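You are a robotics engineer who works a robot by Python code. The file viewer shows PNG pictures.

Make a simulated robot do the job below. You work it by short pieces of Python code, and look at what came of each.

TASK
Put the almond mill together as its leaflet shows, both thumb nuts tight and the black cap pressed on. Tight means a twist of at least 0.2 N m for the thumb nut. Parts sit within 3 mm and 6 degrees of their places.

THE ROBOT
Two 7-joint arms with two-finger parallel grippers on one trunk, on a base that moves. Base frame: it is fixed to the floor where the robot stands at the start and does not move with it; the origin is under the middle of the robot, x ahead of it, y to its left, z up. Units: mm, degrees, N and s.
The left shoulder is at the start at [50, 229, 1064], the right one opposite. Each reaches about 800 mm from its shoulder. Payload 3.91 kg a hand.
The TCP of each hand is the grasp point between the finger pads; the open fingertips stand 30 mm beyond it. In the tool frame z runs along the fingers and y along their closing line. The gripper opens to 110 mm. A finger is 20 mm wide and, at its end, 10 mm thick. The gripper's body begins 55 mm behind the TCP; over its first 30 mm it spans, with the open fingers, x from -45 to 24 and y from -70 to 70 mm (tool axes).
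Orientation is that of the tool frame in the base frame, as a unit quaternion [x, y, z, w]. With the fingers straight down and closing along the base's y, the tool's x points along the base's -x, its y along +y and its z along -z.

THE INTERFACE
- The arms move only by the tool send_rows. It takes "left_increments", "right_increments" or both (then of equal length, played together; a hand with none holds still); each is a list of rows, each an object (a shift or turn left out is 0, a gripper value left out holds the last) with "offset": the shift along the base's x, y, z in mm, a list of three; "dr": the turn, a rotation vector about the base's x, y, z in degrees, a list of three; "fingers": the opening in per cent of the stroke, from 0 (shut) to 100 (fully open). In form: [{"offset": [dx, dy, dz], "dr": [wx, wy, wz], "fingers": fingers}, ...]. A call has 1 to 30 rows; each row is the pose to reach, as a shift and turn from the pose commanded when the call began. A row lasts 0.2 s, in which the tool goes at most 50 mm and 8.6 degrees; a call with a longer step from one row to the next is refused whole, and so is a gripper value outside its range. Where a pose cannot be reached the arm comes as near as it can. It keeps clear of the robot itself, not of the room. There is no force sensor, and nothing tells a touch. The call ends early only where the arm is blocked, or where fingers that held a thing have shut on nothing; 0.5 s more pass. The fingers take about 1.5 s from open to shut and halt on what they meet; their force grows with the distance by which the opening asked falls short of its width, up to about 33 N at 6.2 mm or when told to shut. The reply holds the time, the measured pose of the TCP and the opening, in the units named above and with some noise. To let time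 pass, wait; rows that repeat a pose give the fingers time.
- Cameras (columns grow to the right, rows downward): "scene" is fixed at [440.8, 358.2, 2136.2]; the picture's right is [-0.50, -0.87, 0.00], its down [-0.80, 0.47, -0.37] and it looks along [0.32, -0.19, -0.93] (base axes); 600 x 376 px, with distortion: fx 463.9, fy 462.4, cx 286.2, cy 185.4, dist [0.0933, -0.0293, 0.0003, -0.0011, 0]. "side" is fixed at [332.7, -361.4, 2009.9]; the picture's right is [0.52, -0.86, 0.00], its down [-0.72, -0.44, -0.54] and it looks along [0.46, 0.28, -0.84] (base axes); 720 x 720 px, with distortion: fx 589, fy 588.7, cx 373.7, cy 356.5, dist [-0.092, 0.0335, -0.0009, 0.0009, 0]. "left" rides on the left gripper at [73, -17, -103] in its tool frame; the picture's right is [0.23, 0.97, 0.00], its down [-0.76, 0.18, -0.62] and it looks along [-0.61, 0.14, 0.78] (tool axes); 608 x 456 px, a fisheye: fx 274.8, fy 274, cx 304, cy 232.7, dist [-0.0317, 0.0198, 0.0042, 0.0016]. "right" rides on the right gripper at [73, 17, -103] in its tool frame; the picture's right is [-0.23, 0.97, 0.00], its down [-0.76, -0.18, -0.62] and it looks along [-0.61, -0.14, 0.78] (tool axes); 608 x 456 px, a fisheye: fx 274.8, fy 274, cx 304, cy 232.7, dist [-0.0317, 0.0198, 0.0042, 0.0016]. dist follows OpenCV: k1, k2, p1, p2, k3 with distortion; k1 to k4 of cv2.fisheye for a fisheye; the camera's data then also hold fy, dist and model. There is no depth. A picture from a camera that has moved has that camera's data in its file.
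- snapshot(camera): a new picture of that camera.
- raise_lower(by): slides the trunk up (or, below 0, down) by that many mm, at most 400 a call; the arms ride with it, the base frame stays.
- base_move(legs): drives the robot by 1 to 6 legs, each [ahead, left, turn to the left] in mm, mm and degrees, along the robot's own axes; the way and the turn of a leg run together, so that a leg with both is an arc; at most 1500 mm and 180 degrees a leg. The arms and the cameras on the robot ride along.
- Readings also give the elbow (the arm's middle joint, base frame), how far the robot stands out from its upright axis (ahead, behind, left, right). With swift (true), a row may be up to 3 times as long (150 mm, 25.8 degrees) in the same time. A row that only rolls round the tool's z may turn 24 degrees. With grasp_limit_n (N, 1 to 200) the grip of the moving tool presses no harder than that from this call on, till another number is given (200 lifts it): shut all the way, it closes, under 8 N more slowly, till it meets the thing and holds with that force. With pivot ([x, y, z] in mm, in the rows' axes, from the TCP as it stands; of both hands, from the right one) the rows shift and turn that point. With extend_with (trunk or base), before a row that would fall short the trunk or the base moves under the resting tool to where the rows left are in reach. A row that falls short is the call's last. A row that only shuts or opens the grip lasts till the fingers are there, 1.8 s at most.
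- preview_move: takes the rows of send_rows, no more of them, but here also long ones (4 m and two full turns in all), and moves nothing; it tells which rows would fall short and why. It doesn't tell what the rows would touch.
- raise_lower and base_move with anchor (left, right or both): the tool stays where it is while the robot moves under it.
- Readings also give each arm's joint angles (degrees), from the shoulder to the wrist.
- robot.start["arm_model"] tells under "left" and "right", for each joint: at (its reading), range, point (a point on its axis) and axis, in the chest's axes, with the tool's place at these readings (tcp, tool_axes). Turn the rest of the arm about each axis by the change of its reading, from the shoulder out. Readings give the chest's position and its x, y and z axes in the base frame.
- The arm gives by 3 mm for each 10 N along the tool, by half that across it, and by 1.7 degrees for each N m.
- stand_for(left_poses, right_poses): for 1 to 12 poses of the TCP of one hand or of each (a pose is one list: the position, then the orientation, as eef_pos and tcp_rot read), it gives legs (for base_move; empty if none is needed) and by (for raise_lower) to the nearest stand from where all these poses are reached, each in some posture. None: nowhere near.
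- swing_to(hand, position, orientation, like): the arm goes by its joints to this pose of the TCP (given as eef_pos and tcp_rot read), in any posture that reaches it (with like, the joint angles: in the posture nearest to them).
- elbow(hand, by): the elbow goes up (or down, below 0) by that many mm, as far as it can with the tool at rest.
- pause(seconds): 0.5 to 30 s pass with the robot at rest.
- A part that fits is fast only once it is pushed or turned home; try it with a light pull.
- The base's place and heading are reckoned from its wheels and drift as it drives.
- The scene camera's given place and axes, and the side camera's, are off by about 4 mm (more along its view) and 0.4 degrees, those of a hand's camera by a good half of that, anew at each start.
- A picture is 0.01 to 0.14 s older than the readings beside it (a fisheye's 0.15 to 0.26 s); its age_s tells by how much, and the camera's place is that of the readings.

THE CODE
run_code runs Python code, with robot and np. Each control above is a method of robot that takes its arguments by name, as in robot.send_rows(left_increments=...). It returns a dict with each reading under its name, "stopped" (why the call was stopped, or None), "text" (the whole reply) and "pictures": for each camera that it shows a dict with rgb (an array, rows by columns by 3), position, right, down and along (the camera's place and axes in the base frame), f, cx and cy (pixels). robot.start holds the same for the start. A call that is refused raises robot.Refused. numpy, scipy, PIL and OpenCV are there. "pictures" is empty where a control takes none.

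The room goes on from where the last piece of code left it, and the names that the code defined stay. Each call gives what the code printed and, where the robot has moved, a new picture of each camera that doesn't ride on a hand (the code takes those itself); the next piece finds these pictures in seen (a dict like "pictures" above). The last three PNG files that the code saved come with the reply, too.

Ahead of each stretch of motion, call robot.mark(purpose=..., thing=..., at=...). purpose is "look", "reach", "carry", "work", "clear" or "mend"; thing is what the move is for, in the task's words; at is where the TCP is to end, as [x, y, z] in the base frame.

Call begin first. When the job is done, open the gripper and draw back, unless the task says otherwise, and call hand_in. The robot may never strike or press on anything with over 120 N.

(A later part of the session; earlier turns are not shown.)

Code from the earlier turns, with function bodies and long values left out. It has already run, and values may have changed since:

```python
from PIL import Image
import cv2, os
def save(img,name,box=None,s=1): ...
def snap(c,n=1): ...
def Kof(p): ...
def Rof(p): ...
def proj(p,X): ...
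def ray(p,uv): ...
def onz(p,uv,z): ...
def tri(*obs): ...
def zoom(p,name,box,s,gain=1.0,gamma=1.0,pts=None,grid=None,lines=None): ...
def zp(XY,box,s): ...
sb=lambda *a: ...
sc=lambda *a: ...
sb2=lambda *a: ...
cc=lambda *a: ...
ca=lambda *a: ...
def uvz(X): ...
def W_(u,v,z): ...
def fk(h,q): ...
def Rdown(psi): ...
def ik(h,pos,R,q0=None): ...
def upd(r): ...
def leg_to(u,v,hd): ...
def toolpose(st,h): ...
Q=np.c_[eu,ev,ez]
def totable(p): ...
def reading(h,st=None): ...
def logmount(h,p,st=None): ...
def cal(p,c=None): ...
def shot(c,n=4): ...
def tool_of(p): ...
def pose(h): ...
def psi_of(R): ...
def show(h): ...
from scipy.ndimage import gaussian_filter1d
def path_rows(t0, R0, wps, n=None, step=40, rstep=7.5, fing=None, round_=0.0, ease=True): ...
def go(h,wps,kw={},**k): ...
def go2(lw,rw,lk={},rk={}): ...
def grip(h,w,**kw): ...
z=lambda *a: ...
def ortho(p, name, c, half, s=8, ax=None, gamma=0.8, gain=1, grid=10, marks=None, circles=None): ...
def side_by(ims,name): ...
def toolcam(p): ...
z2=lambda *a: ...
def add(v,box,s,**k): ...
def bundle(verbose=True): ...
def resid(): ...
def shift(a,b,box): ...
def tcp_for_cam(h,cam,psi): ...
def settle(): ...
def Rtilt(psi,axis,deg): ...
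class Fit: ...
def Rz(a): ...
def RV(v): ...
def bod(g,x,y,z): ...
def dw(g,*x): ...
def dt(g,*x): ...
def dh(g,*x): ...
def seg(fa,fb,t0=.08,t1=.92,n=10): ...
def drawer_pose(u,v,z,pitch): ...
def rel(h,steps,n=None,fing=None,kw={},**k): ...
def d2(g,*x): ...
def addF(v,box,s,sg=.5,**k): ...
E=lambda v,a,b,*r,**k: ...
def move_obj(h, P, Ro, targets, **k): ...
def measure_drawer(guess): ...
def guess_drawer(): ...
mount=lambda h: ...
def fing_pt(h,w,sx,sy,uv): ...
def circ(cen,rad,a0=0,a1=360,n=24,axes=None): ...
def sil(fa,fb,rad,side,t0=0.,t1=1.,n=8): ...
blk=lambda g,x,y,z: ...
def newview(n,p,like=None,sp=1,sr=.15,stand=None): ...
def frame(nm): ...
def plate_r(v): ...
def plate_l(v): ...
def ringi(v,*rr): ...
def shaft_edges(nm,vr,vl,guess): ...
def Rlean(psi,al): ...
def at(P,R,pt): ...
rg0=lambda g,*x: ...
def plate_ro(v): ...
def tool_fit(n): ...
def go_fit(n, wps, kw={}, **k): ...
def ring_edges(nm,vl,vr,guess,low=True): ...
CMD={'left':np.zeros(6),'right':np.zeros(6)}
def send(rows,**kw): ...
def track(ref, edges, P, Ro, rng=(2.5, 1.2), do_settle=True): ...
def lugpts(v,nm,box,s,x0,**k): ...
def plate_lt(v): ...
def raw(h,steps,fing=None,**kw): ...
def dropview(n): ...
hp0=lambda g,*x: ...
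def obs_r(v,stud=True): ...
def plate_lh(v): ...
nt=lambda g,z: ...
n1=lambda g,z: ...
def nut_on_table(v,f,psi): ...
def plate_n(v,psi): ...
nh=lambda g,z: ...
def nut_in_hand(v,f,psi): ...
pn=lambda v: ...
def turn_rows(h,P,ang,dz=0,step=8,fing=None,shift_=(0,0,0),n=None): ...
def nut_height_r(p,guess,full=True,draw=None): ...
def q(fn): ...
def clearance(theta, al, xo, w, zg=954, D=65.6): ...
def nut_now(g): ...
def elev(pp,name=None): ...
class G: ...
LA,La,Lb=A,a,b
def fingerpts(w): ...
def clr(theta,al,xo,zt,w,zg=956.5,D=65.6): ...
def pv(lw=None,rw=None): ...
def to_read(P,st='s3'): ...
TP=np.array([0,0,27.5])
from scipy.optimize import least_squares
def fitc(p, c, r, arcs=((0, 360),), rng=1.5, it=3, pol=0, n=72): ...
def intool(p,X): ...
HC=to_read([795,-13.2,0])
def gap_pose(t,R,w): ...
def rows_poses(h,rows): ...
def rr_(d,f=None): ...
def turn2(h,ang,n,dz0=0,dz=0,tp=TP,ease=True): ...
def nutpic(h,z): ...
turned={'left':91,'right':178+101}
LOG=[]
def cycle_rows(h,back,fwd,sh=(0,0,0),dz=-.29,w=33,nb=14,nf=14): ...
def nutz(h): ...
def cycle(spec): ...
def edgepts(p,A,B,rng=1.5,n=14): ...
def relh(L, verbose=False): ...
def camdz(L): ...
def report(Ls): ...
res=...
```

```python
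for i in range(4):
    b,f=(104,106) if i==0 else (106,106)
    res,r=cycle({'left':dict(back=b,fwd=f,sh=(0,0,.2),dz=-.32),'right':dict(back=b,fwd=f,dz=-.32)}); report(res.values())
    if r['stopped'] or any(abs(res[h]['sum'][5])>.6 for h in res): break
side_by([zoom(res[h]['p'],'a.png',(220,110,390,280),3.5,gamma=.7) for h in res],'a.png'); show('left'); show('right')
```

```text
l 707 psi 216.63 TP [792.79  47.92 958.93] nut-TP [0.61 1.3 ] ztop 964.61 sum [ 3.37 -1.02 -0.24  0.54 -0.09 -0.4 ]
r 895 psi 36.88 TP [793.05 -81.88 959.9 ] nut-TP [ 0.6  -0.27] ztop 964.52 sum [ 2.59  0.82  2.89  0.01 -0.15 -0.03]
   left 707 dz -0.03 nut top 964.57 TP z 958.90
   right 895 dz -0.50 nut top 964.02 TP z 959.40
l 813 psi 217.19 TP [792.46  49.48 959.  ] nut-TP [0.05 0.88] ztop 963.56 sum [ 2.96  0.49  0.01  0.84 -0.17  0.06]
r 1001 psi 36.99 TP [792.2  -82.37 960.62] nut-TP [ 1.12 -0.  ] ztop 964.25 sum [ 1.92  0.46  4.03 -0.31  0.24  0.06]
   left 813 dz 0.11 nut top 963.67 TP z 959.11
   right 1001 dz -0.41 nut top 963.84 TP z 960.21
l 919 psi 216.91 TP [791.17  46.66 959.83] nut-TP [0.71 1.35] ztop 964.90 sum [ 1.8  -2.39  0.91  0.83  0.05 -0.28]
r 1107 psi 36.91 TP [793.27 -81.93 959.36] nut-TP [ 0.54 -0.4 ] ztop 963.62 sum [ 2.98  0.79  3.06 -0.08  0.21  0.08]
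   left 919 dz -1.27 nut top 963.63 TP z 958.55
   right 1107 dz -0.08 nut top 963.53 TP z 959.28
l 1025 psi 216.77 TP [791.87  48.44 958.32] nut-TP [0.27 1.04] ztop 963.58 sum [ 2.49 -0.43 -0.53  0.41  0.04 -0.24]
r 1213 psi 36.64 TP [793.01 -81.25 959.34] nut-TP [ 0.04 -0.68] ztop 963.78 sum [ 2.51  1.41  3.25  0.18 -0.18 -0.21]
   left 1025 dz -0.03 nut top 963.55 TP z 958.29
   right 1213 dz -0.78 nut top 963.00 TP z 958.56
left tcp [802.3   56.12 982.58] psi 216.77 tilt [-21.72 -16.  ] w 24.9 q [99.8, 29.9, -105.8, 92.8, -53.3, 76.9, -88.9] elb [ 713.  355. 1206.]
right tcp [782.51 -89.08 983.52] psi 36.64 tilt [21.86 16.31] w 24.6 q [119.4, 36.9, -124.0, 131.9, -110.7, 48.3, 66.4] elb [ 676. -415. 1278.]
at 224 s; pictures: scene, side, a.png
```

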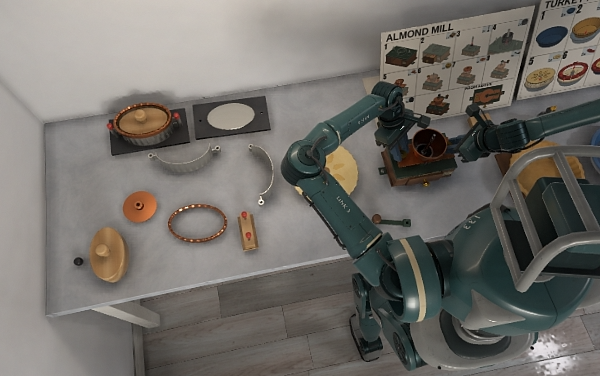

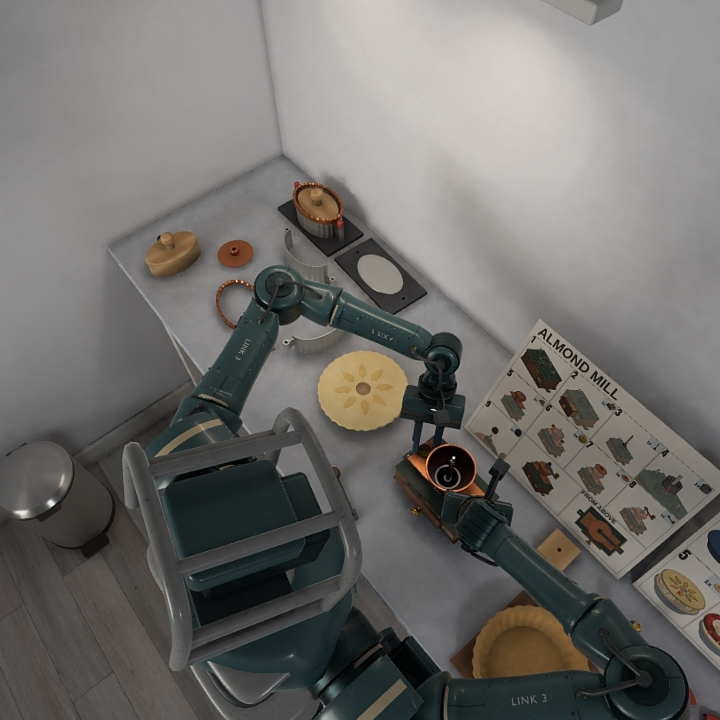

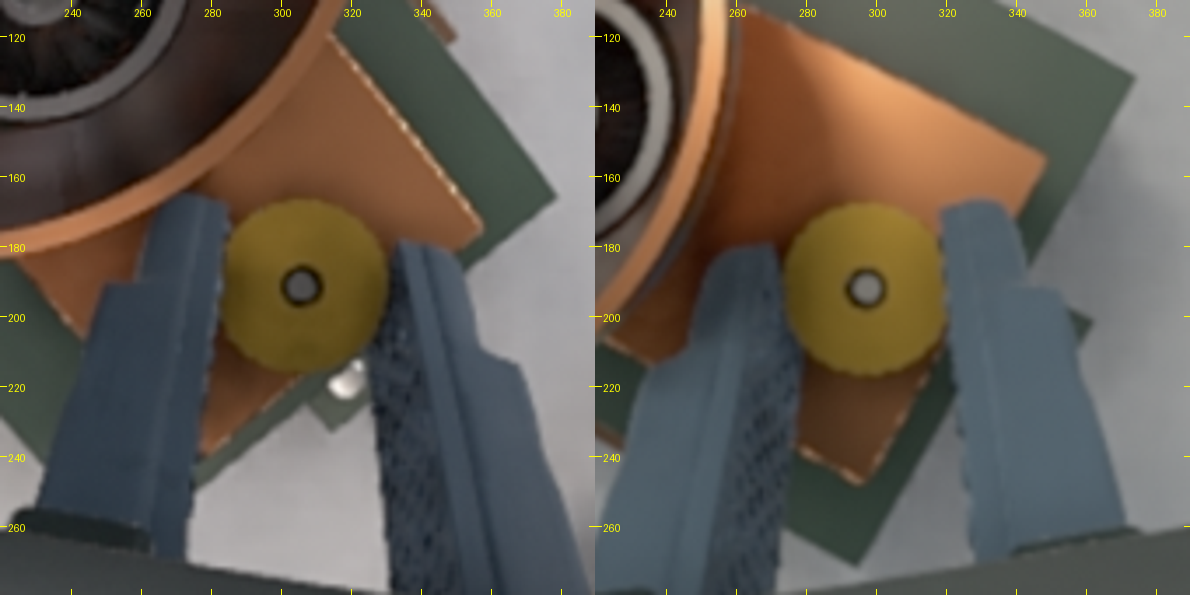

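```python
base={'left':-.18,'right':-.02}
def lagged(res): return {h:round(res[h]['sum'][5]-base[h],2) for h in res}
for i in range(6):
    res,r=cycle({'left':dict(back=106,fwd=106,sh=(0,0,.15),dz=-.29),'right':dict(back=106,fwd=106,sh=(0,0,.05),dz=-.29)}); report(res.values())
    if r['stopped'] or any(v>.45 for v in lagged(res).values()): break
print(lagged(res))
side_by([zoom(res[h]['p'],'a.png',(220,110,390,280),3.5,gamma=.7) for h in res],'a.png'); show('left'); show('right')
```

```text
l 1131 psi 216.99 TP [790.97  46.93 957.54] nut-TP [0.85 1.44] ztop 962.52 sum [ 1.53 -1.96 -1.14  0.55 -0.03 -0.05]
r 1319 psi 36.92 TP [792.58 -82.4  958.13] nut-TP [ 0.64 -0.23] ztop 962.34 sum [ 2.23  0.32  2.38 -0.08  0.1   0.05]
   left 1131 dz 0.53 nut top 963.06 TP z 958.07
   right 1319 dz 0.19 nut top 962.53 TP z 958.32
l 1237 psi 216.84 TP [792.29  47.81 958.7 ] nut-TP [0.77 1.35] ztop 963.26 sum [ 2.86 -1.23  0.21  0.8  -0.09 -0.29]
r 1425 psi 36.66 TP [792.51 -82.36 957.74] nut-TP [ 0.61 -0.2 ] ztop 962.08 sum [ 2.15  0.44  2.24 -0.14  0.17 -0.22]
   left 1237 dz -0.15 nut top 963.11 TP z 958.56
   right 1425 dz 0.23 nut top 962.31 TP z 957.96
l 1343 psi 216.92 TP [791.24  47.36 960.03] nut-TP [0.57 0.92] ztop 963.67 sum [ 1.83 -1.52  1.62  0.5  -0.   -0.11]
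r 1531 psi 36.96 TP [793.75 -81.53 958.89] nut-TP [-0.3  -0.86] ztop 963.16 sum [ 3.32  1.23  3.59 -0.13 -0.07  0.01]
   left 1343 dz -1.06 nut top 962.61 TP z 958.97
   right 1531 dz -0.77 nut top 962.39 TP z 958.11
l 1449 psi 217.21 TP [791.56  48.05 959.11] nut-TP [0.59 0.96] ztop 962.77 sum [ 2.2  -0.89  0.84  0.71  0.16  0.03]
r 1637 psi 37.04 TP [794.19 -80.36 956.58] nut-TP [-1.15 -1.47] ztop 961.58 sum [ 3.68  2.3   1.46  0.06 -0.3   0.1 ]
   left 1449 dz -0.78 nut top 961.99 TP z 958.33
   right 1637 dz 0.90 nut top 962.48 TP z 957.48
l 1555 psi 216.97 TP [793.3   48.52 958.37] nut-TP [-0.47  0.28] ztop 961.60 sum [ 3.71 -0.48  0.35  0.81 -0.39 -0.07]
r 1743 psi 37.13 TP [793.29 -81.63 958.08] nut-TP [-0.24 -0.79] ztop 962.69 sum [ 2.83  1.04  3.22 -0.01 -0.22  0.19]
   left 1555 dz 0.19 nut top 961.80 TP z 958.56
   right 1743 dz -0.29 nut top 962.40 TP z 957.79
l 1661 psi 217.23 TP [791.92  49.28 959.42] nut-TP [0.46 0.99] ztop 962.99 sum [ 2.43  0.47  1.44  0.49 -0.07  0.23]
r 1849 psi 37.00 TP [793.7  -81.15 957.43] nut-TP [-0.38 -1.  ] ztop 961.97 sum [ 3.31  1.52  2.83  0.01 -0.03  0.12]
   left 1661 dz -0.95 nut top 962.04 TP z 958.47
   right 1849 dz 0.07 nut top 962.05 TP z 957.50
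{'left': np.float64(0.41), 'right': np.float64(0.14)}
left tcp [802.24  57.01 983.71] psi 217.23 tilt [-21.49 -16.11] w 24.5 q [98.7, 30.2, -104.4, 93.1, -54.6, 77.3, -87.9] elb [ 715.  360. 1204.]
right tcp [783.31 -88.97 981.66] psi 37.00 tilt [21.63 16.28] w 24.6 q [118.0, 37.3, -122.8, 131.5, -110.6, 49.3, 65.3] elb [ 676. -416. 1273.]
at 268 s; pictures: scene, side, a.png
```

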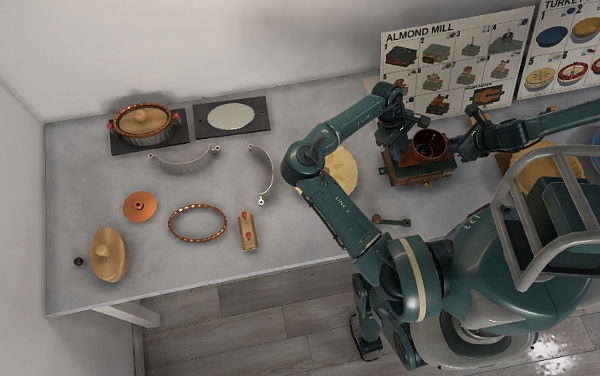

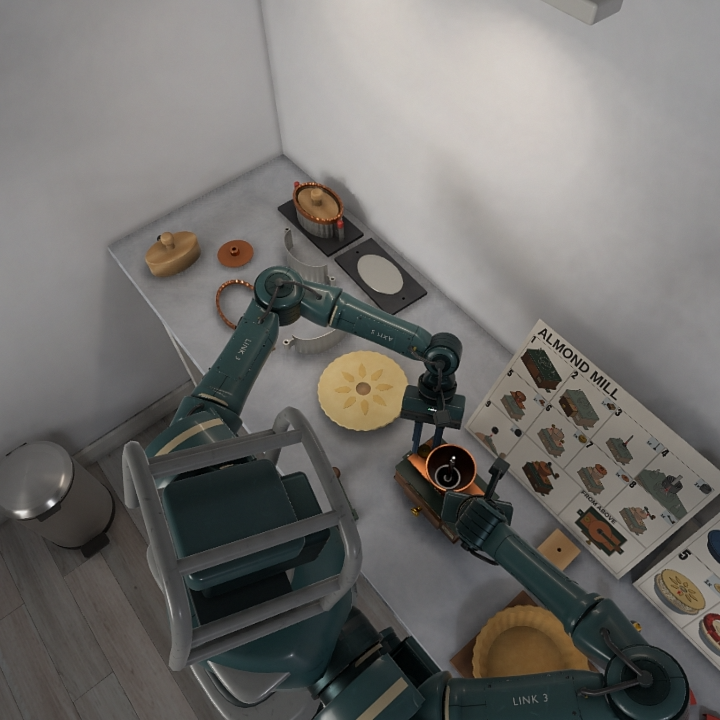

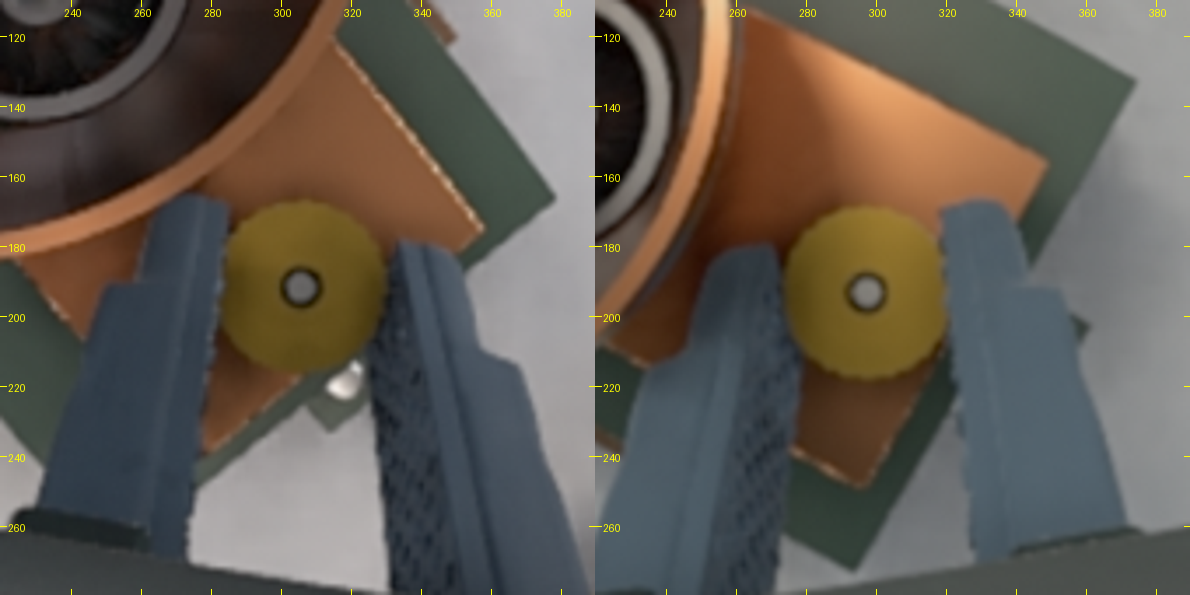

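```python
def knurl(L):
    p,c=L['p'],L['c']; ang=np.radians(np.arange(0,360,1.)); U=np.c_[np.cos(ang),np.sin(ang),0*ang]; rr=np.arange(12.3,13.9,.1)
    X=c+rr[None,:,None]*U[:,None]; uv=proj(p,X.reshape(-1,3)).reshape(360,-1,2).astype(np.float32)
    v=cv2.remap(p['flt'].astype(np.float32),uv[...,0],uv[...,1],cv2.INTER_CUBIC).mean(1); s=(v[:,1]-v[:,2])/v.sum(1)
    s=s-gaussian_filter1d(s,8,mode='wrap'); d=abs((np.degrees(ang)-L['psi']+90)%180-90); w=np.clip((68-d)/10,0,1)
    return np.fft.rfft(s*w)
for h in ('left','right'):
    S=np.array([knurl(L) for L in LOG if L['h']==h]); m=abs(S).mean(0); print(h,[(int(k),round(float(m[k]),2)) for k in np.argsort(-m)[:6]])
def yawof(L):
    p,c,h=L['p'],L['c'],L['h']
    S=edgepts(p,[c[0]+57.7,c[1]-18,925.9],[c[0]+57.7,c[1]+40,925.9],2.5,60) if h=='right' else edgepts(p,[c[0]+57.7,c[1]-60,925.9],[c[0]+57.7,c[1]-10,925.9],2.5,60)
    return np.degrees(np.polyfit(S[:,1],S[:,0],1)[0])
for h in ('left','right'):
    Ls=[L for L in LOG if L['h']==h]; S=np.array([knurl(L) for L in Ls]); N=15+int(abs(S).mean(0)[15:].argmax())
    for L,s in zip(Ls,S): print(h,L['turned'],'N',N,'amp %.2f'%abs(s[N]),'phase %.1f'%((-np.degrees(np.angle(s[N]))/N)%(360/N)),'expect %.1f'%((-L['turned'])%(360/N)),'true psi %.2f'%(L['psi']+yawof(L)))
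```

```text
left [(9, 0.99), (14, 0.76), (10, 0.72), (0, 0.71), (15, 0.7), (6, 0.66)]
right [(0, 0.99), (9, 0.94), (4, 0.93), (24, 0.69), (5, 0.68), (8, 0.65)]
left 193 N 15 amp 1.16 phase 15.8 expect 23.0 true psi 221.57
left 295 N 15 amp 0.48 phase 16.4 expect 17.0 true psi 218.80
left 397 N 15 amp 0.57 phase 17.9 expect 11.0 true psi 221.98
left 499 N 15 amp 0.85 phase 18.2 expect 5.0 true psi 221.95
left 601 N 15 amp 0.77 phase 13.6 expect 23.0 true psi 221.62
left 707 N 15 amp 0.78 phase 9.8 expect 13.0 true psi 216.97
left 813 N 15 amp 0.51 phase 11.7 expect 3.0 true psi 217.82
left 919 N 15 amp 0.68 phase 12.5 expect 17.0 true psi 217.58
left 1025 N 15 amp 0.43 phase 9.5 expect 7.0 true psi 219.34
left 1131 N 15 amp 0.62 phase 13.0 expect 21.0 true psi 218.52
left 1237 N 15 amp 0.61 phase 13.8 expect 11.0 true psi 218.00
left 1343 N 15 amp 0.89 phase 14.7 expect 1.0 true psi 217.97
left 1449 N 15 amp 0.68 phase 15.1 expect 15.0 true psi 217.35
left 1555 N 15 amp 0.81 phase 12.3 expect 5.0 true psi 217.86
left 1661 N 15 amp 0.65 phase 14.2 expect 19.0 true psi 219.48
right 381 N 24 amp 0.80 phase 1.4 expect 9.0 true psi 41.83
right 483 N 24 amp 1.04 phase 3.5 expect 12.0 true psi 39.29
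right 585 N 24 amp 0.86 phase 4.3 expect 0.0 true psi 42.17
right 687 N 24 amp 0.47 phase 9.6 expect 3.0 true psi 42.49
right 789 N 24 amp 0.56 phase 13.3 expect 6.0 true psi 41.88
right 895 N 24 amp 0.64 phase 14.6 expect 5.0 true psi 37.23
right 1001 N 24 amp 0.69 phase 11.6 expect 4.0 true psi 38.14
right 1107 N 24 amp 0.58 phase 0.1 expect 3.0 true psi 37.67
right 1213 N 24 amp 0.55 phase 12.6 expect 2.0 true psi 39.96
right 1319 N 24 amp 0.69 phase 14.0 expect 1.0 true psi 38.92
right 1425 N 24 amp 0.44 phase 12.4 expect 0.0 true psi 39.08
right 1531 N 24 amp 0.84 phase 6.5 expect 14.0 true psi 39.27
right 1637 N 24 amp 0.74 phase 7.1 expect 13.0 true psi 38.39
right 1743 N 24 amp 0.62 phase 6.3 expect 12.0 true psi 38.55
right 1849 N 24 amp 0.90 phase 3.9 expect 11.0 true psi 40.57
at 268 s; pictures: none, as the robot has not moved
```

```python
settle(); show('left'); show('right'); now={}
for h in ('left','right'):
    p,P,c,z,psi=nutz(h); p=shot(h,20); L=dict(p=p,P=P,c=c,z=z,psi=psi,h=h,turned=turned[h]); now[h]=L; report([L]); print('true psi',psi+yawof(L),psi)
side_by([ortho(now[h]['p'],None,now[h]['c'],17,s=18,grid=0,gamma=.7) for h in now],'a.png')
ps=shot('side',20); pc=shot('scene',20)
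side_by([zoom(ps,'b.png',(405,425,505,525),6,gamma=.7),zoom(pc,'b.png',(385,110,475,200),6.6,gamma=.7)],'b.png')
```

```text
left tcp [802.23  56.91 983.72] psi 217.20 tilt [-21.48 -16.08] w 24.4 q [98.7, 30.2, -104.4, 93.1, -54.6, 77.3, -87.9] elb [ 715.  360. 1204.]
right tcp [783.35 -89.04 981.66] psi 36.99 tilt [21.63 16.29] w 24.6 q [118.0, 37.3, -122.8, 131.5, -110.6, 49.3, 65.3] elb [ 676. -416. 1273.]
   left 1661 dz -1.19 nut top 961.81 TP z 958.23
true psi 217.68478086508355 217.203308462159
   right 1849 dz 0.52 nut top 962.42 TP z 957.95
true psi 37.24608609684694 36.989566835262075
at 269 s; pictures: scene, side, a.png, b.png
```

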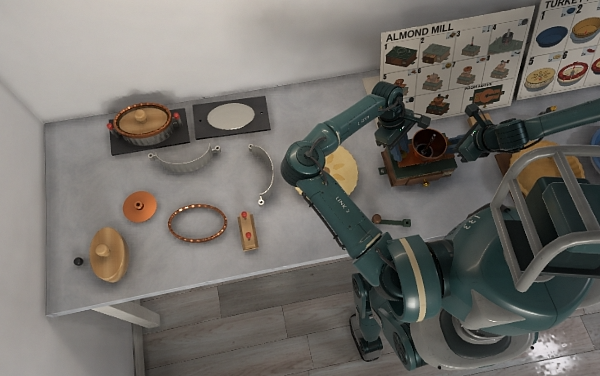

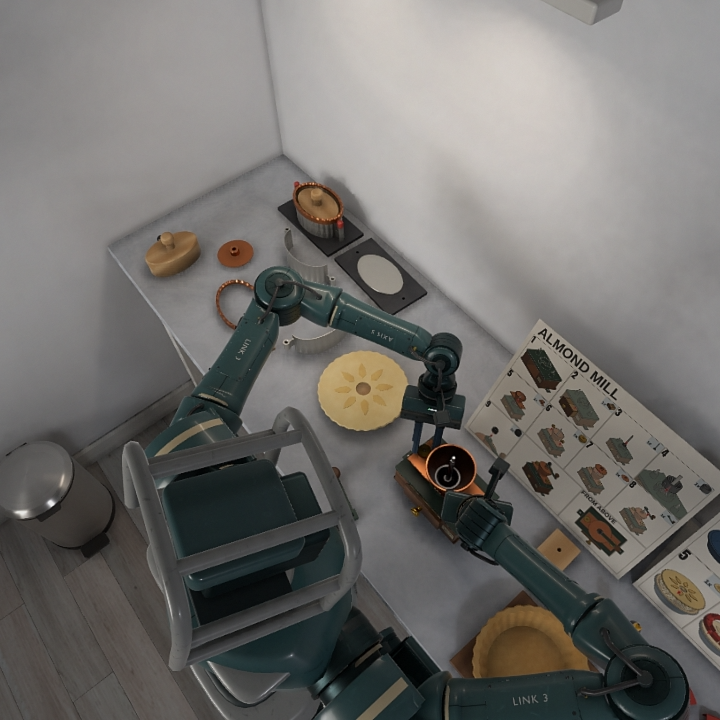

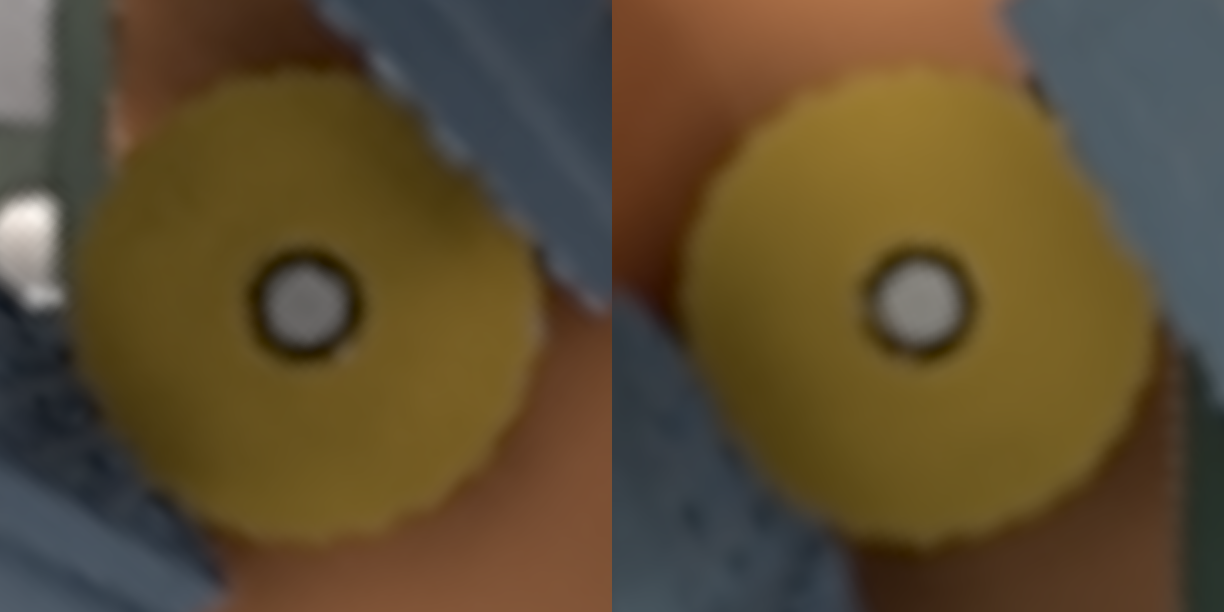

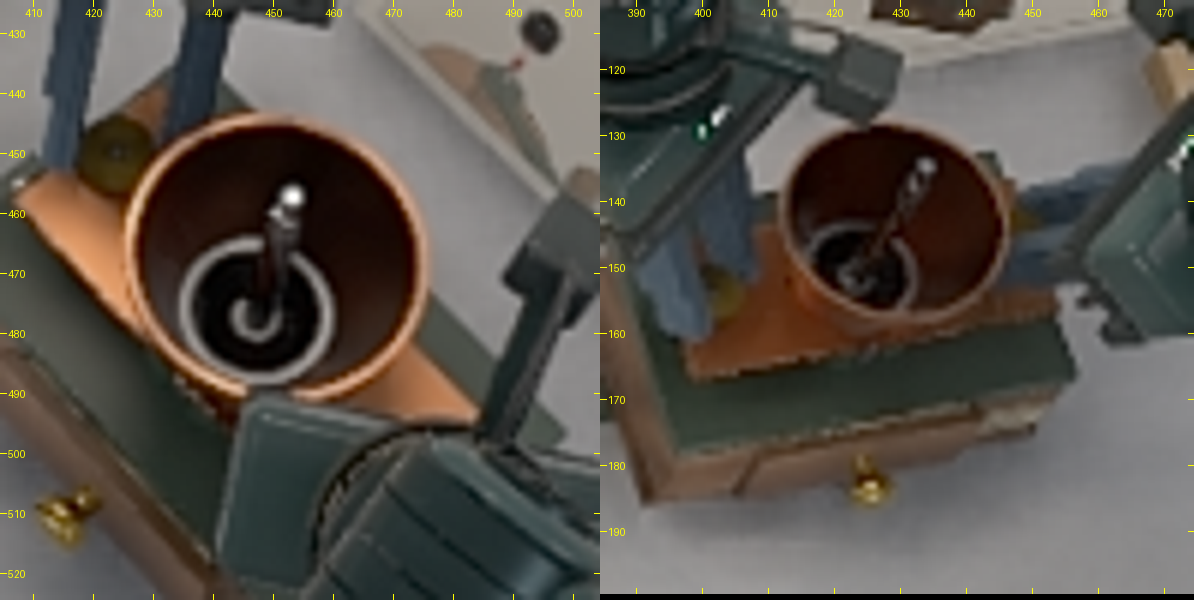

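```python
def studinfo(L):
    p=L['p']; c,r,e,k=fitc(p,L['c'],13.1,arcs=((L['psi']-60,L['psi']+60),(L['psi']+120,L['psi']+240)),rng=1,n=180); ch,rh,e,k=fitc(p,c,3.2,rng=.6,pol=1)
    gx,gy=np.meshgrid(np.arange(-3.5,3.51,.1),np.arange(-3.5,3.51,.1)); X=ch+np.stack([gx,gy,0*gx],-1); uv=proj(p,X.reshape(-1,3)).reshape(*gx.shape,2).astype(np.float32)
    v=cv2.remap(p['flt'].astype(np.float32),uv[...,0],uv[...,1],cv2.INTER_CUBIC); rr=np.hypot(gx,gy); b=v[...,2]; m=b[rr<1].mean()
    w=np.clip(b-.35*m,0,.4*m)*(rr<3.2); d=np.array([(w*gx).sum(),(w*gy).sum()])/w.sum(); o=p['position']-ch; k=o[:2]/o[2]
    return 'bright %.0f ring %.0f depth(hole) %.2f depth(rim) %.2f area %.1f'%(m,b[(rr>2.3)&(rr<2.9)].mean(),d@k/(k@k),(d+ch[:2]-c[:2])@k/(k@k),w.sum()/(.4*m)*.01)
for h in ('left','right'):
    for L in [L for L in LOG if L['h']==h]+[now[h]]: print(h,L['turned'],studinfo(L))
for h,nm in (('left','a.png'),('right','b.png')):
    Ls=[L for L in LOG if L['h']==h][-8:]
    side_by([ortho(L['p'],None,L['c'],5,s=16,grid=0,gamma=.7) for L in Ls],nm)
```

```text
left 193 bright 28 ring 2 depth(hole) 2.26 depth(rim) 2.93 area 11.8
left 295 bright 27 ring 2 depth(hole) 1.44 depth(rim) 1.92 area 12.0
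left 397 bright 30 ring 1 depth(hole) 1.44 depth(rim) 2.29 area 12.3
left 499 bright 29 ring 2 depth(hole) 0.99 depth(rim) 1.47 area 12.4
left 601 bright 34 ring 1 depth(hole) 1.38 depth(rim) 1.83 area 12.1
left 707 bright 34 ring 1 depth(hole) 1.13 depth(rim) 1.65 area 12.4
left 813 bright 36 ring 3 depth(hole) 0.88 depth(rim) 0.97 area 13.3
left 919 bright 38 ring 2 depth(hole) 1.04 depth(rim) 1.89 area 12.7
left 1025 bright 44 ring 3 depth(hole) 0.83 depth(rim) 1.50 area 12.6
left 1131 bright 53 ring 3 depth(hole) 1.10 depth(rim) 1.38 area 12.3
left 1237 bright 57 ring 4 depth(hole) 0.84 depth(rim) 0.80 area 13.0
left 1343 bright 62 ring 9 depth(hole) 0.65 depth(rim) 0.19 area 13.5
left 1449 bright 67 ring 9 depth(hole) 0.63 depth(rim) 0.14 area 13.5
left 1555 bright 65 ring 7 depth(hole) 0.62 depth(rim) 0.73 area 13.3
left 1661 bright 66 ring 7 depth(hole) 0.57 depth(rim) 0.51 area 13.3
left 1661 bright 67 ring 7 depth(hole) 0.52 depth(rim) 0.23 area 13.2
right 381 bright 54 ring 6 depth(hole) 2.72 depth(rim) 3.80 area 10.9
right 483 bright 58 ring 6 depth(hole) 2.01 depth(rim) 3.01 area 11.5
right 585 bright 59 ring 8 depth(hole) 1.67 depth(rim) 2.82 area 12.5
right 687 bright 69 ring 7 depth(hole) 1.72 depth(rim) 2.52 area 11.8
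right 789 bright 59 ring 5 depth(hole) 1.53 depth(rim) 2.90 area 11.7
right 895 bright 64 ring 6 depth(hole) 1.26 depth(rim) 2.13 area 12.1
right 1001 bright 66 ring 8 depth(hole) 0.92 depth(rim) 2.04 area 12.2
right 1107 bright 69 ring 8 depth(hole) 0.94 depth(rim) 1.58 area 12.3
right 1213 bright 79 ring 11 depth(hole) 0.95 depth(rim) 1.83 area 12.5
right 1319 bright 73 ring 13 depth(hole) 0.68 depth(rim) 1.16 area 12.9
right 1425 bright 80 ring 13 depth(hole) 0.10 depth(rim) 0.97 area 13.3
right 1531 bright 87 ring 15 depth(hole) 0.61 depth(rim) 1.24 area 13.6
right 1637 bright 89 ring 15 depth(hole) 0.60 depth(rim) 1.07 area 13.5
right 1743 bright 90 ring 14 depth(hole) 0.52 depth(rim) 1.39 area 13.5
right 1849 bright 88 ring 15 depth(hole) 0.85 depth(rim) 1.14 area 13.2
right 1849 bright 91 ring 16 depth(hole) 0.65 depth(rim) 1.28 area 13.5
at 269 s; pictures: a.png, b.png
```

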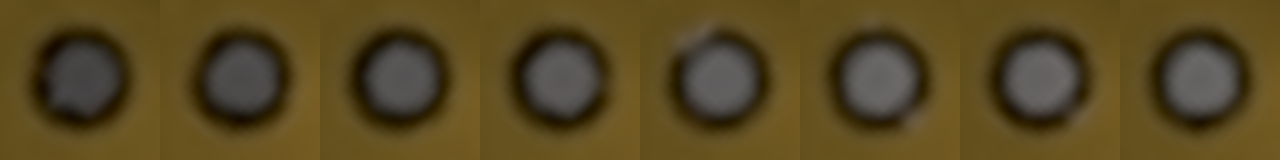

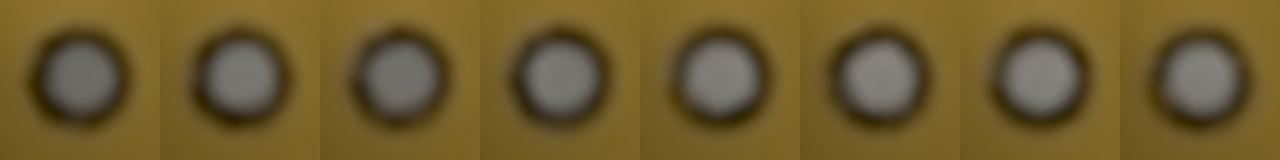

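```python
def camyaw(p,ref):
    # yaw of the mill's rear edge, with the camera data of ref
    pp=dict(ref['p']); pp['flt']=p['flt']; c=ref['c']; h=ref['h']; out=[]
    segs=[((57.7,-18),(57.7,40),925.9)] if h=='right' else [((57.7,-60),(57.7,-12),925.9),((-54,-12),(-54,20),925.9)]
    segs+=[((32.3,-12),(32.3,30),948.6)] if h=='right' else [((-31.8,-24),(-31.8,11),948.6)]
    for a,b,z in segs:
        S=edgepts(pp,[c[0]+a[0],c[1]+a[1],z],[c[0]+b[0],c[1]+b[1],z],4,80); out.append(np.degrees(np.polyfit(S[:,1],S[:,0],1)[0]))
    return np.array(out)
Y0={h:camyaw(now[h]['p'],now[h]) for h in now}; print(Y0)
send({h:turn2(h,-1.5,3,ease=False) for h in now}); settle()
tw1={h:shot(h,16) for h in now}
for h in now: print(h,camyaw(tw1[h],now[h])-Y0[h])
```

```text
{'left': array([ 1.82,  0.16, -0.03]), 'right': array([0.28, 0.02])}
["left joints allow a turn about the tool's z of: [90.0, -290.0]", "right joints allow a turn about the tool's z of: [110.0, -260.0]"]
left tcp [801.89  56.58 983.59] psi 215.71 tilt [-21.92 -15.33] w 24.4 q [98.6, 29.6, -104.3, 92.4, -54.6, 78.4, -89.2] elb [ 716.  354. 1201.]
   miss [-0.54 -0.06 -0.13  0.18  0.01 -0.07] sum [ 1.89  0.41  1.31  0.66 -0.06  0.15]
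right tcp [782.4  -89.62 981.84] psi 35.46 tilt [22.13 15.86] w 24.5 q [117.7, 37.2, -122.5, 131.8, -111.6, 50.1, 67.6] elb [ 675. -416. 1274.]
   miss [-0.75 -0.86  0.18  0.15 -0.09  0.01] sum [ 2.56  0.66  3.02  0.16 -0.12  0.13]
left [-0.5  -1.62 -1.41]
right [-1.48 -1.52]
at 270 s; pictures: scene, side
```

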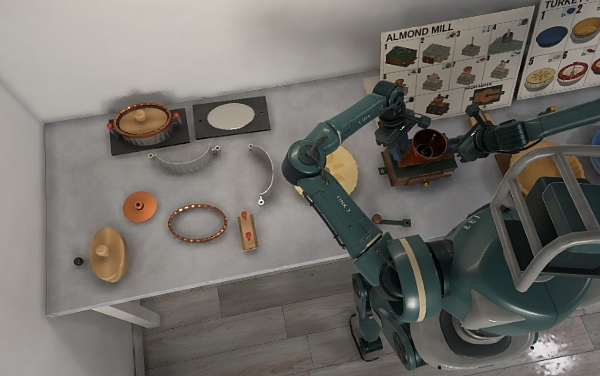

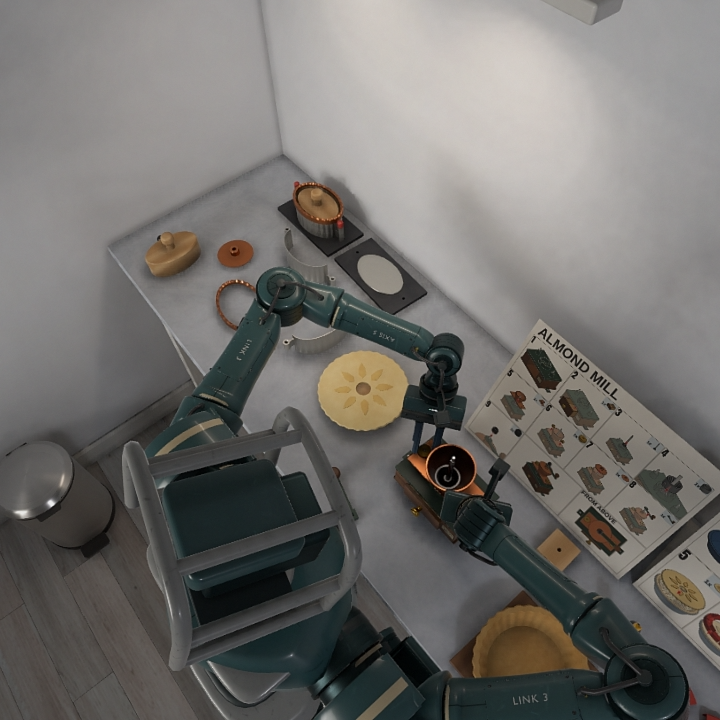

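```python
def polar(p,h):
    t,R=tool_of(p); P=t+R@TP; psi=np.degrees(np.arctan2(R[1,0],R[0,0]))
    c,r,e,k=fitc(p,[P[0],P[1],P[2]+4],13.1,arcs=((psi-60,psi+60),(psi+120,psi+240)),rng=2,n=180)
    ang=np.radians(np.arange(0,360,.5)); U=np.c_[np.cos(ang),np.sin(ang),0*ang]; rr=r+np.arange(-2,2,.05)
    X=c+rr[None,:,None]*U[:,None]; uv=proj(p,X.reshape(-1,3)).reshape(720,-1,2).astype(np.float32)
    v=cv2.remap(p['flt'].astype(np.float32),uv[...,0],uv[...,1],cv2.INTER_LANCZOS4)
    a=v[:,:8].mean(1); b=v[:,-8:].mean(1); d=a-b; f=((v-b[:,None])*d[:,None]).sum(2)/(d*d).sum(1)[:,None]; rad=f[:,8:-8].sum(1)*.05
    return v,rad-gaussian_filter1d(rad,20,mode='wrap'),psi%360
ims=[]
for h in now:
    for p in (now[h]['p'],tw1[h]):
        v,rad,psi=polar(p,h); ims.append((255*(v.transpose(1,0,2)/255).clip(0,1)**.6).astype(np.uint8))
        A_=np.arange(0,360,.5); out=[]
        for cen in (psi,psi+180):
            w=np.clip((58-abs((A_-cen+180)%360-180))/15,0,1); S=np.fft.rfft(np.clip(rad,-.4,.4)*w)/w.sum()*2; out.append((int(15+abs(S[15:60]).argmax()),round(abs(S[24]),3),round((-np.degrees(np.angle(S[24]))/24)%15,2)))
        print(h,round(psi,2),out)
im=Image.fromarray(np.vstack(ims)); im.resize((1440,640),Image.BICUBIC).save('a.png')
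```

```text
left 217.2 [(22, np.float64(0.119), np.float64(3.76)), (21, np.float64(0.034), np.float64(5.72))]
left 215.69 [(23, np.float64(0.14), np.float64(3.8)), (16, np.float64(0.094), np.float64(5.66))]
right 36.99 [(24, np.float64(0.124), np.float64(14.19)), (25, np.float64(0.109), np.float64(0.25))]
right 35.4 [(24, np.float64(0.125), np.float64(14.66)), (25, np.float64(0.113), np.float64(14.61))]
at 270 s; pictures: a.png
```

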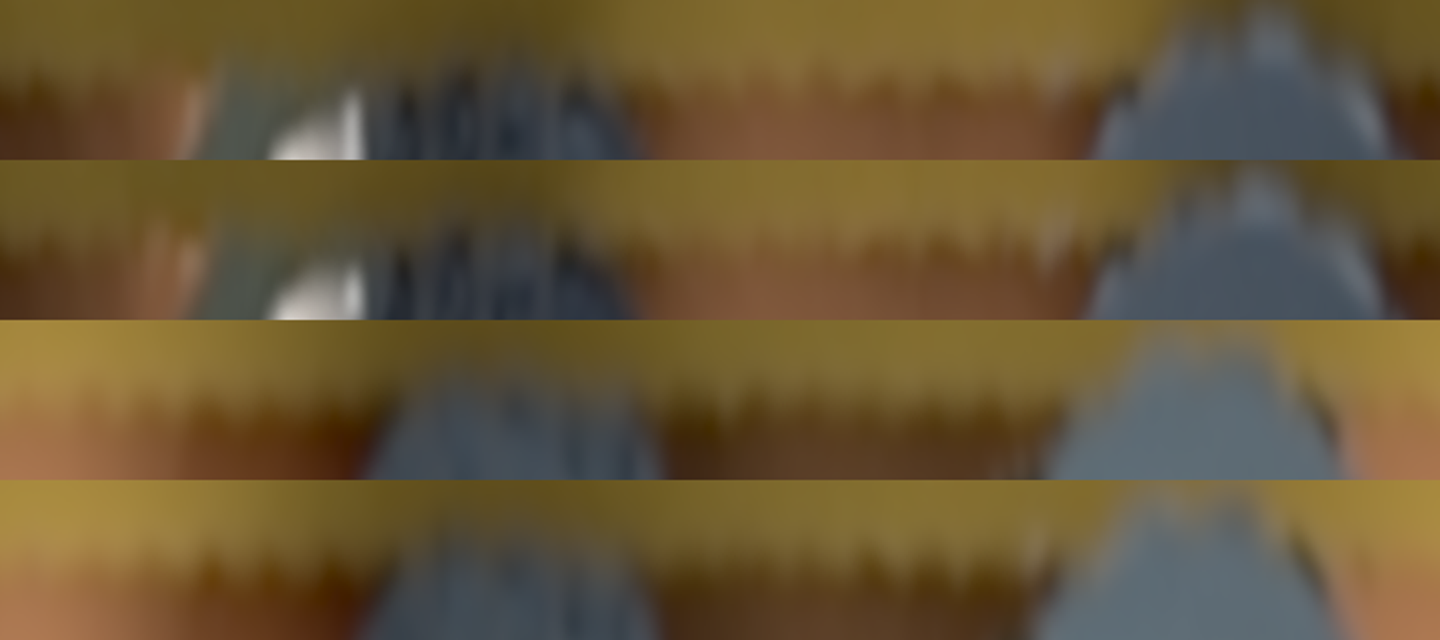

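```python
robot.mark(purpose='clear',thing='thumb nuts',at=W_(*pose('left')[0]).tolist())
send({h:[{'fingers':32/1.1}] for h in now}); settle()
tw2={h:shot(h,16) for h in now}
for h in now: print(h,camyaw(tw2[h],now[h])-Y0[h], camyaw(tw2[h],now[h])-camyaw(tw1[h],now[h]))
def relpose(a,b):
    # true camera motion between two pictures, from tracked corners with rough depths
    A=cv2.equalizeHist(a['flt'].mean(2).astype(np.uint8)); ga=a['flt'].mean(2); gb=b['flt'].mean(2); gb=gb*np.median(ga)/np.median(gb)
    A=(255*(ga/255)**.6).clip(0,255).astype(np.uint8); B=(255*(gb/255)**.6).clip(0,255).astype(np.uint8)
    m=np.zeros(A.shape,np.uint8); cv2.circle(m,(304,232),275,255,-1); m[245:]=0; m[155:,225:385]=0
    p0=cv2.goodFeaturesToTrack(A,300,.02,5,mask=m); p1,st,er=cv2.calcOpticalFlowPyrLK(A,B,p0,None,winSize=(11,11),maxLevel=1)
    p0=p0[st[:,0]==1,0]; p1=p1[st[:,0]==1,0]; X=[]; nL=np.cross(La,Lb)
    for uv in p0:
        d=ray(a,uv); o=a['position']; best=None
        for z,test in ((1002.7,lambda P:42<np.hypot(*(P-HC)[:2])<47),(948.6,lambda P:abs(P[0]-HC[0])<34 and abs(P[1]-HC[1])<82),(925.9,lambda P:abs(P[0]-HC[0]-2)<58 and abs(P[1]-HC[1])<90)):
            P=onz(a,uv,z)
            if d[2]<0 and test(P): best=P; break
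        if best is None:
            P=onz(a,uv,865) if d[2]<-.05 else o+d*1500
            if P[0]<570: P=o+d*1200
            s=((LA-o)@nL)/(d@nL); Pl=o+d*s
            if s>0 and Pl[2]>863 and -360<Pl[1]<66: P=Pl
            best=P
        X.append(best)
    X=np.array(X); t,R=tool_of(a); C=t+R@TP
    f=lambda x:(proj(a,(X-C-x[:3])@RV(x[3:])+C)-p1).ravel()
    s=least_squares(f,np.zeros(6),loss='cauchy',f_scale=.15); return s.x,np.median(abs(s.fun)),len(X)
for h in now: print(h,'twist',relpose(now[h]['p'],tw1[h]),'\n  open',relpose(tw1[h],tw2[h]))
```

```text
["left joints allow a turn about the tool's z of: [90.0, -290.0]", "right joints allow a turn about the tool's z of: [110.0, -260.0]"]
left tcp [804.04  55.89 981.69] psi 215.53 tilt [-21.73 -15.32] w 32.3 q [98.5, 29.6, -104.3, 92.4, -54.8, 78.2, -89.3] elb [ 716.  354. 1201.]
   miss [ 2.15 -0.69 -1.9  -0.03 -0.24 -0.07] sum [ 4.04 -0.29 -0.59  0.63 -0.31  0.09]
right tcp [783.44 -90.59 982.36] psi 35.54 tilt [22.07 15.86] w 32.5 q [117.8, 37.4, -122.6, 132.0, -111.7, 50.2, 67.6] elb [ 679. -418. 1274.]
   miss [ 1.04 -0.99  0.51 -0.03  0.04  0.14] sum [ 3.6  -0.33  3.53  0.13 -0.07  0.27]
left [-1.34 -1.49 -1.53] [-0.83  0.13 -0.12]
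right [-1.55 -1.65] [-0.07 -0.14]
left twist (array([-0.04,  0.03, -0.1 ,  0.15,  0.13, -1.55]), np.float64(0.19841725373777308), 155) 
  open (array([ 1.27, -0.36, -1.22, -0.05, -0.29, -0.01]), np.float64(0.21217280075234157), 173)
right twist (array([-0.15, -0.18,  0.15,  0.2 , -0.04, -1.43]), np.float64(0.1461589593901067), 200) 
  open (array([-0.22, -1.07,  0.12, -0.01, -0.01, -0.03]), np.float64(0.0583622663519634), 187)
at 271 s; pictures: scene, side
```

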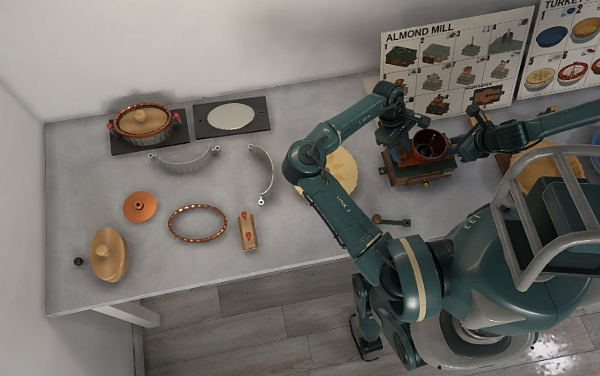

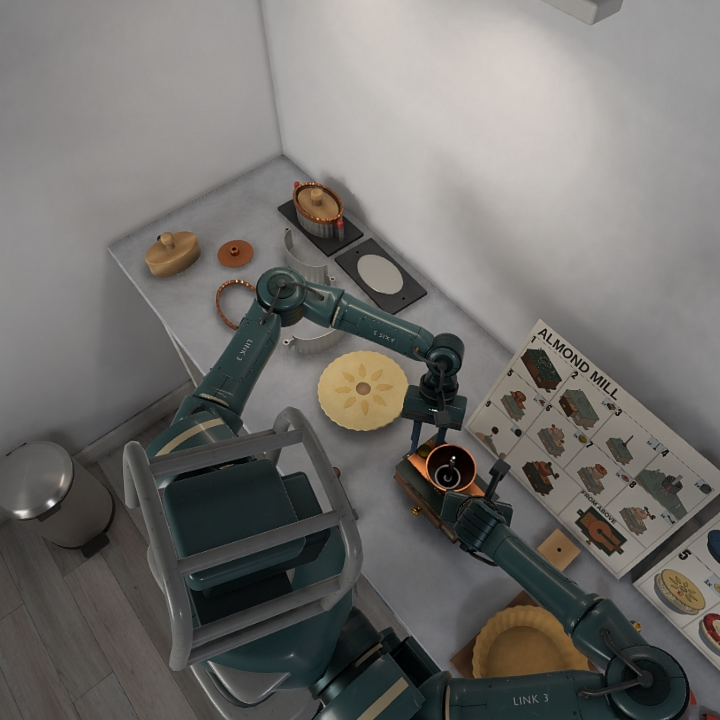

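```python
robot.mark(purpose='work',thing='thumb nuts',at=W_(*pose('left')[0]).tolist())
send({h:[{'fingers':0}] for h in now}); g1={h:shot(h,12) for h in now}
send({h:[rr_((0,0,3.5)),rr_((0,0,7)),rr_((0,0,7))] for h in now}); g2={h:shot(h,12) for h in now}
for h in now: print(h,'grip',relpose(tw2[h],g1[h]),'\n  pull',relpose(g1[h],g2[h]))
side_by([zoom(p,'a.png',(260,150,345,235),3.6,gamma=.7) for h in now for p in (g1[h],g2[h])],'a.png')
```

```text
["left joints allow a turn about the tool's z of: [90.0, -290.0]", "right joints allow a turn about the tool's z of: [110.0, -260.0]"]
left tcp [801.9   55.99 981.61] psi 215.60 tilt [-21.89 -15.25] w 24.4 q [98.5, 29.6, -104.3, 92.4, -54.8, 78.2, -89.3] elb [ 713.  352. 1200.]
   miss [-2.    0.14 -0.08  0.07  0.19 -0.02] sum [ 2.05 -0.14 -0.67  0.7  -0.12  0.07]
right tcp [782.53 -90.42 982.  ] psi 35.39 tilt [22.02 15.9 ] w 24.6 q [117.8, 37.3, -122.5, 132.0, -111.7, 50.1, 67.7] elb [ 679. -418. 1274.]
   miss [-0.96 -0.04 -0.35  0.08  0.1  -0.11] sum [ 2.64 -0.37  3.17  0.21  0.02  0.16]
["left joints allow a turn about the tool's z of: [90.0, -290.0]", "right joints allow a turn about the tool's z of: [110.0, -250.0]"]
left tcp [802.25  55.56 981.74] psi 215.63 tilt [-21.79 -14.98] w 24.4 q [99.0, 29.7, -104.3, 93.0, -54.9, 78.3, -88.7] elb [ 713.  352. 1200.]
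   miss [ 0.35 -0.43 -6.88  0.28 -0.13 -0.06] sum [ 2.4  -0.57 -7.55  0.98 -0.25  0.01]
right tcp [782.92 -88.62 982.39] psi 35.20 tilt [21.31 15.22] w 24.6 q [119.5, 36.4, -123.2, 131.7, -108.9, 49.8, 67.1] elb [ 673. -410. 1280.]
   miss [ 0.38  1.8  -6.61 -0.68  0.87 -0.22] sum [ 3.03  1.43 -3.44 -0.47  0.89 -0.06]
left grip (array([-0.68,  0.76,  0.04,  0.13,  0.1 , -0.08]), np.float64(0.12416589760611885), 170) 
  pull (array([ 0.04,  0.  ,  0.03,  0.02, -0.07, -0.  ]), np.float64(0.09446614925222718), 180)
right grip (array([-0.35,  0.6 , -0.  ,  0.02,  0.04,  0.05]), np.float64(0.07925470316246219), 206) 
  pull (array([ 0.04,  0.03, -0.07, -0.28,  0.47, -0.15]), np.float64(0.08525939850113673), 196)
at 273 s; pictures: scene, side, a.png
```

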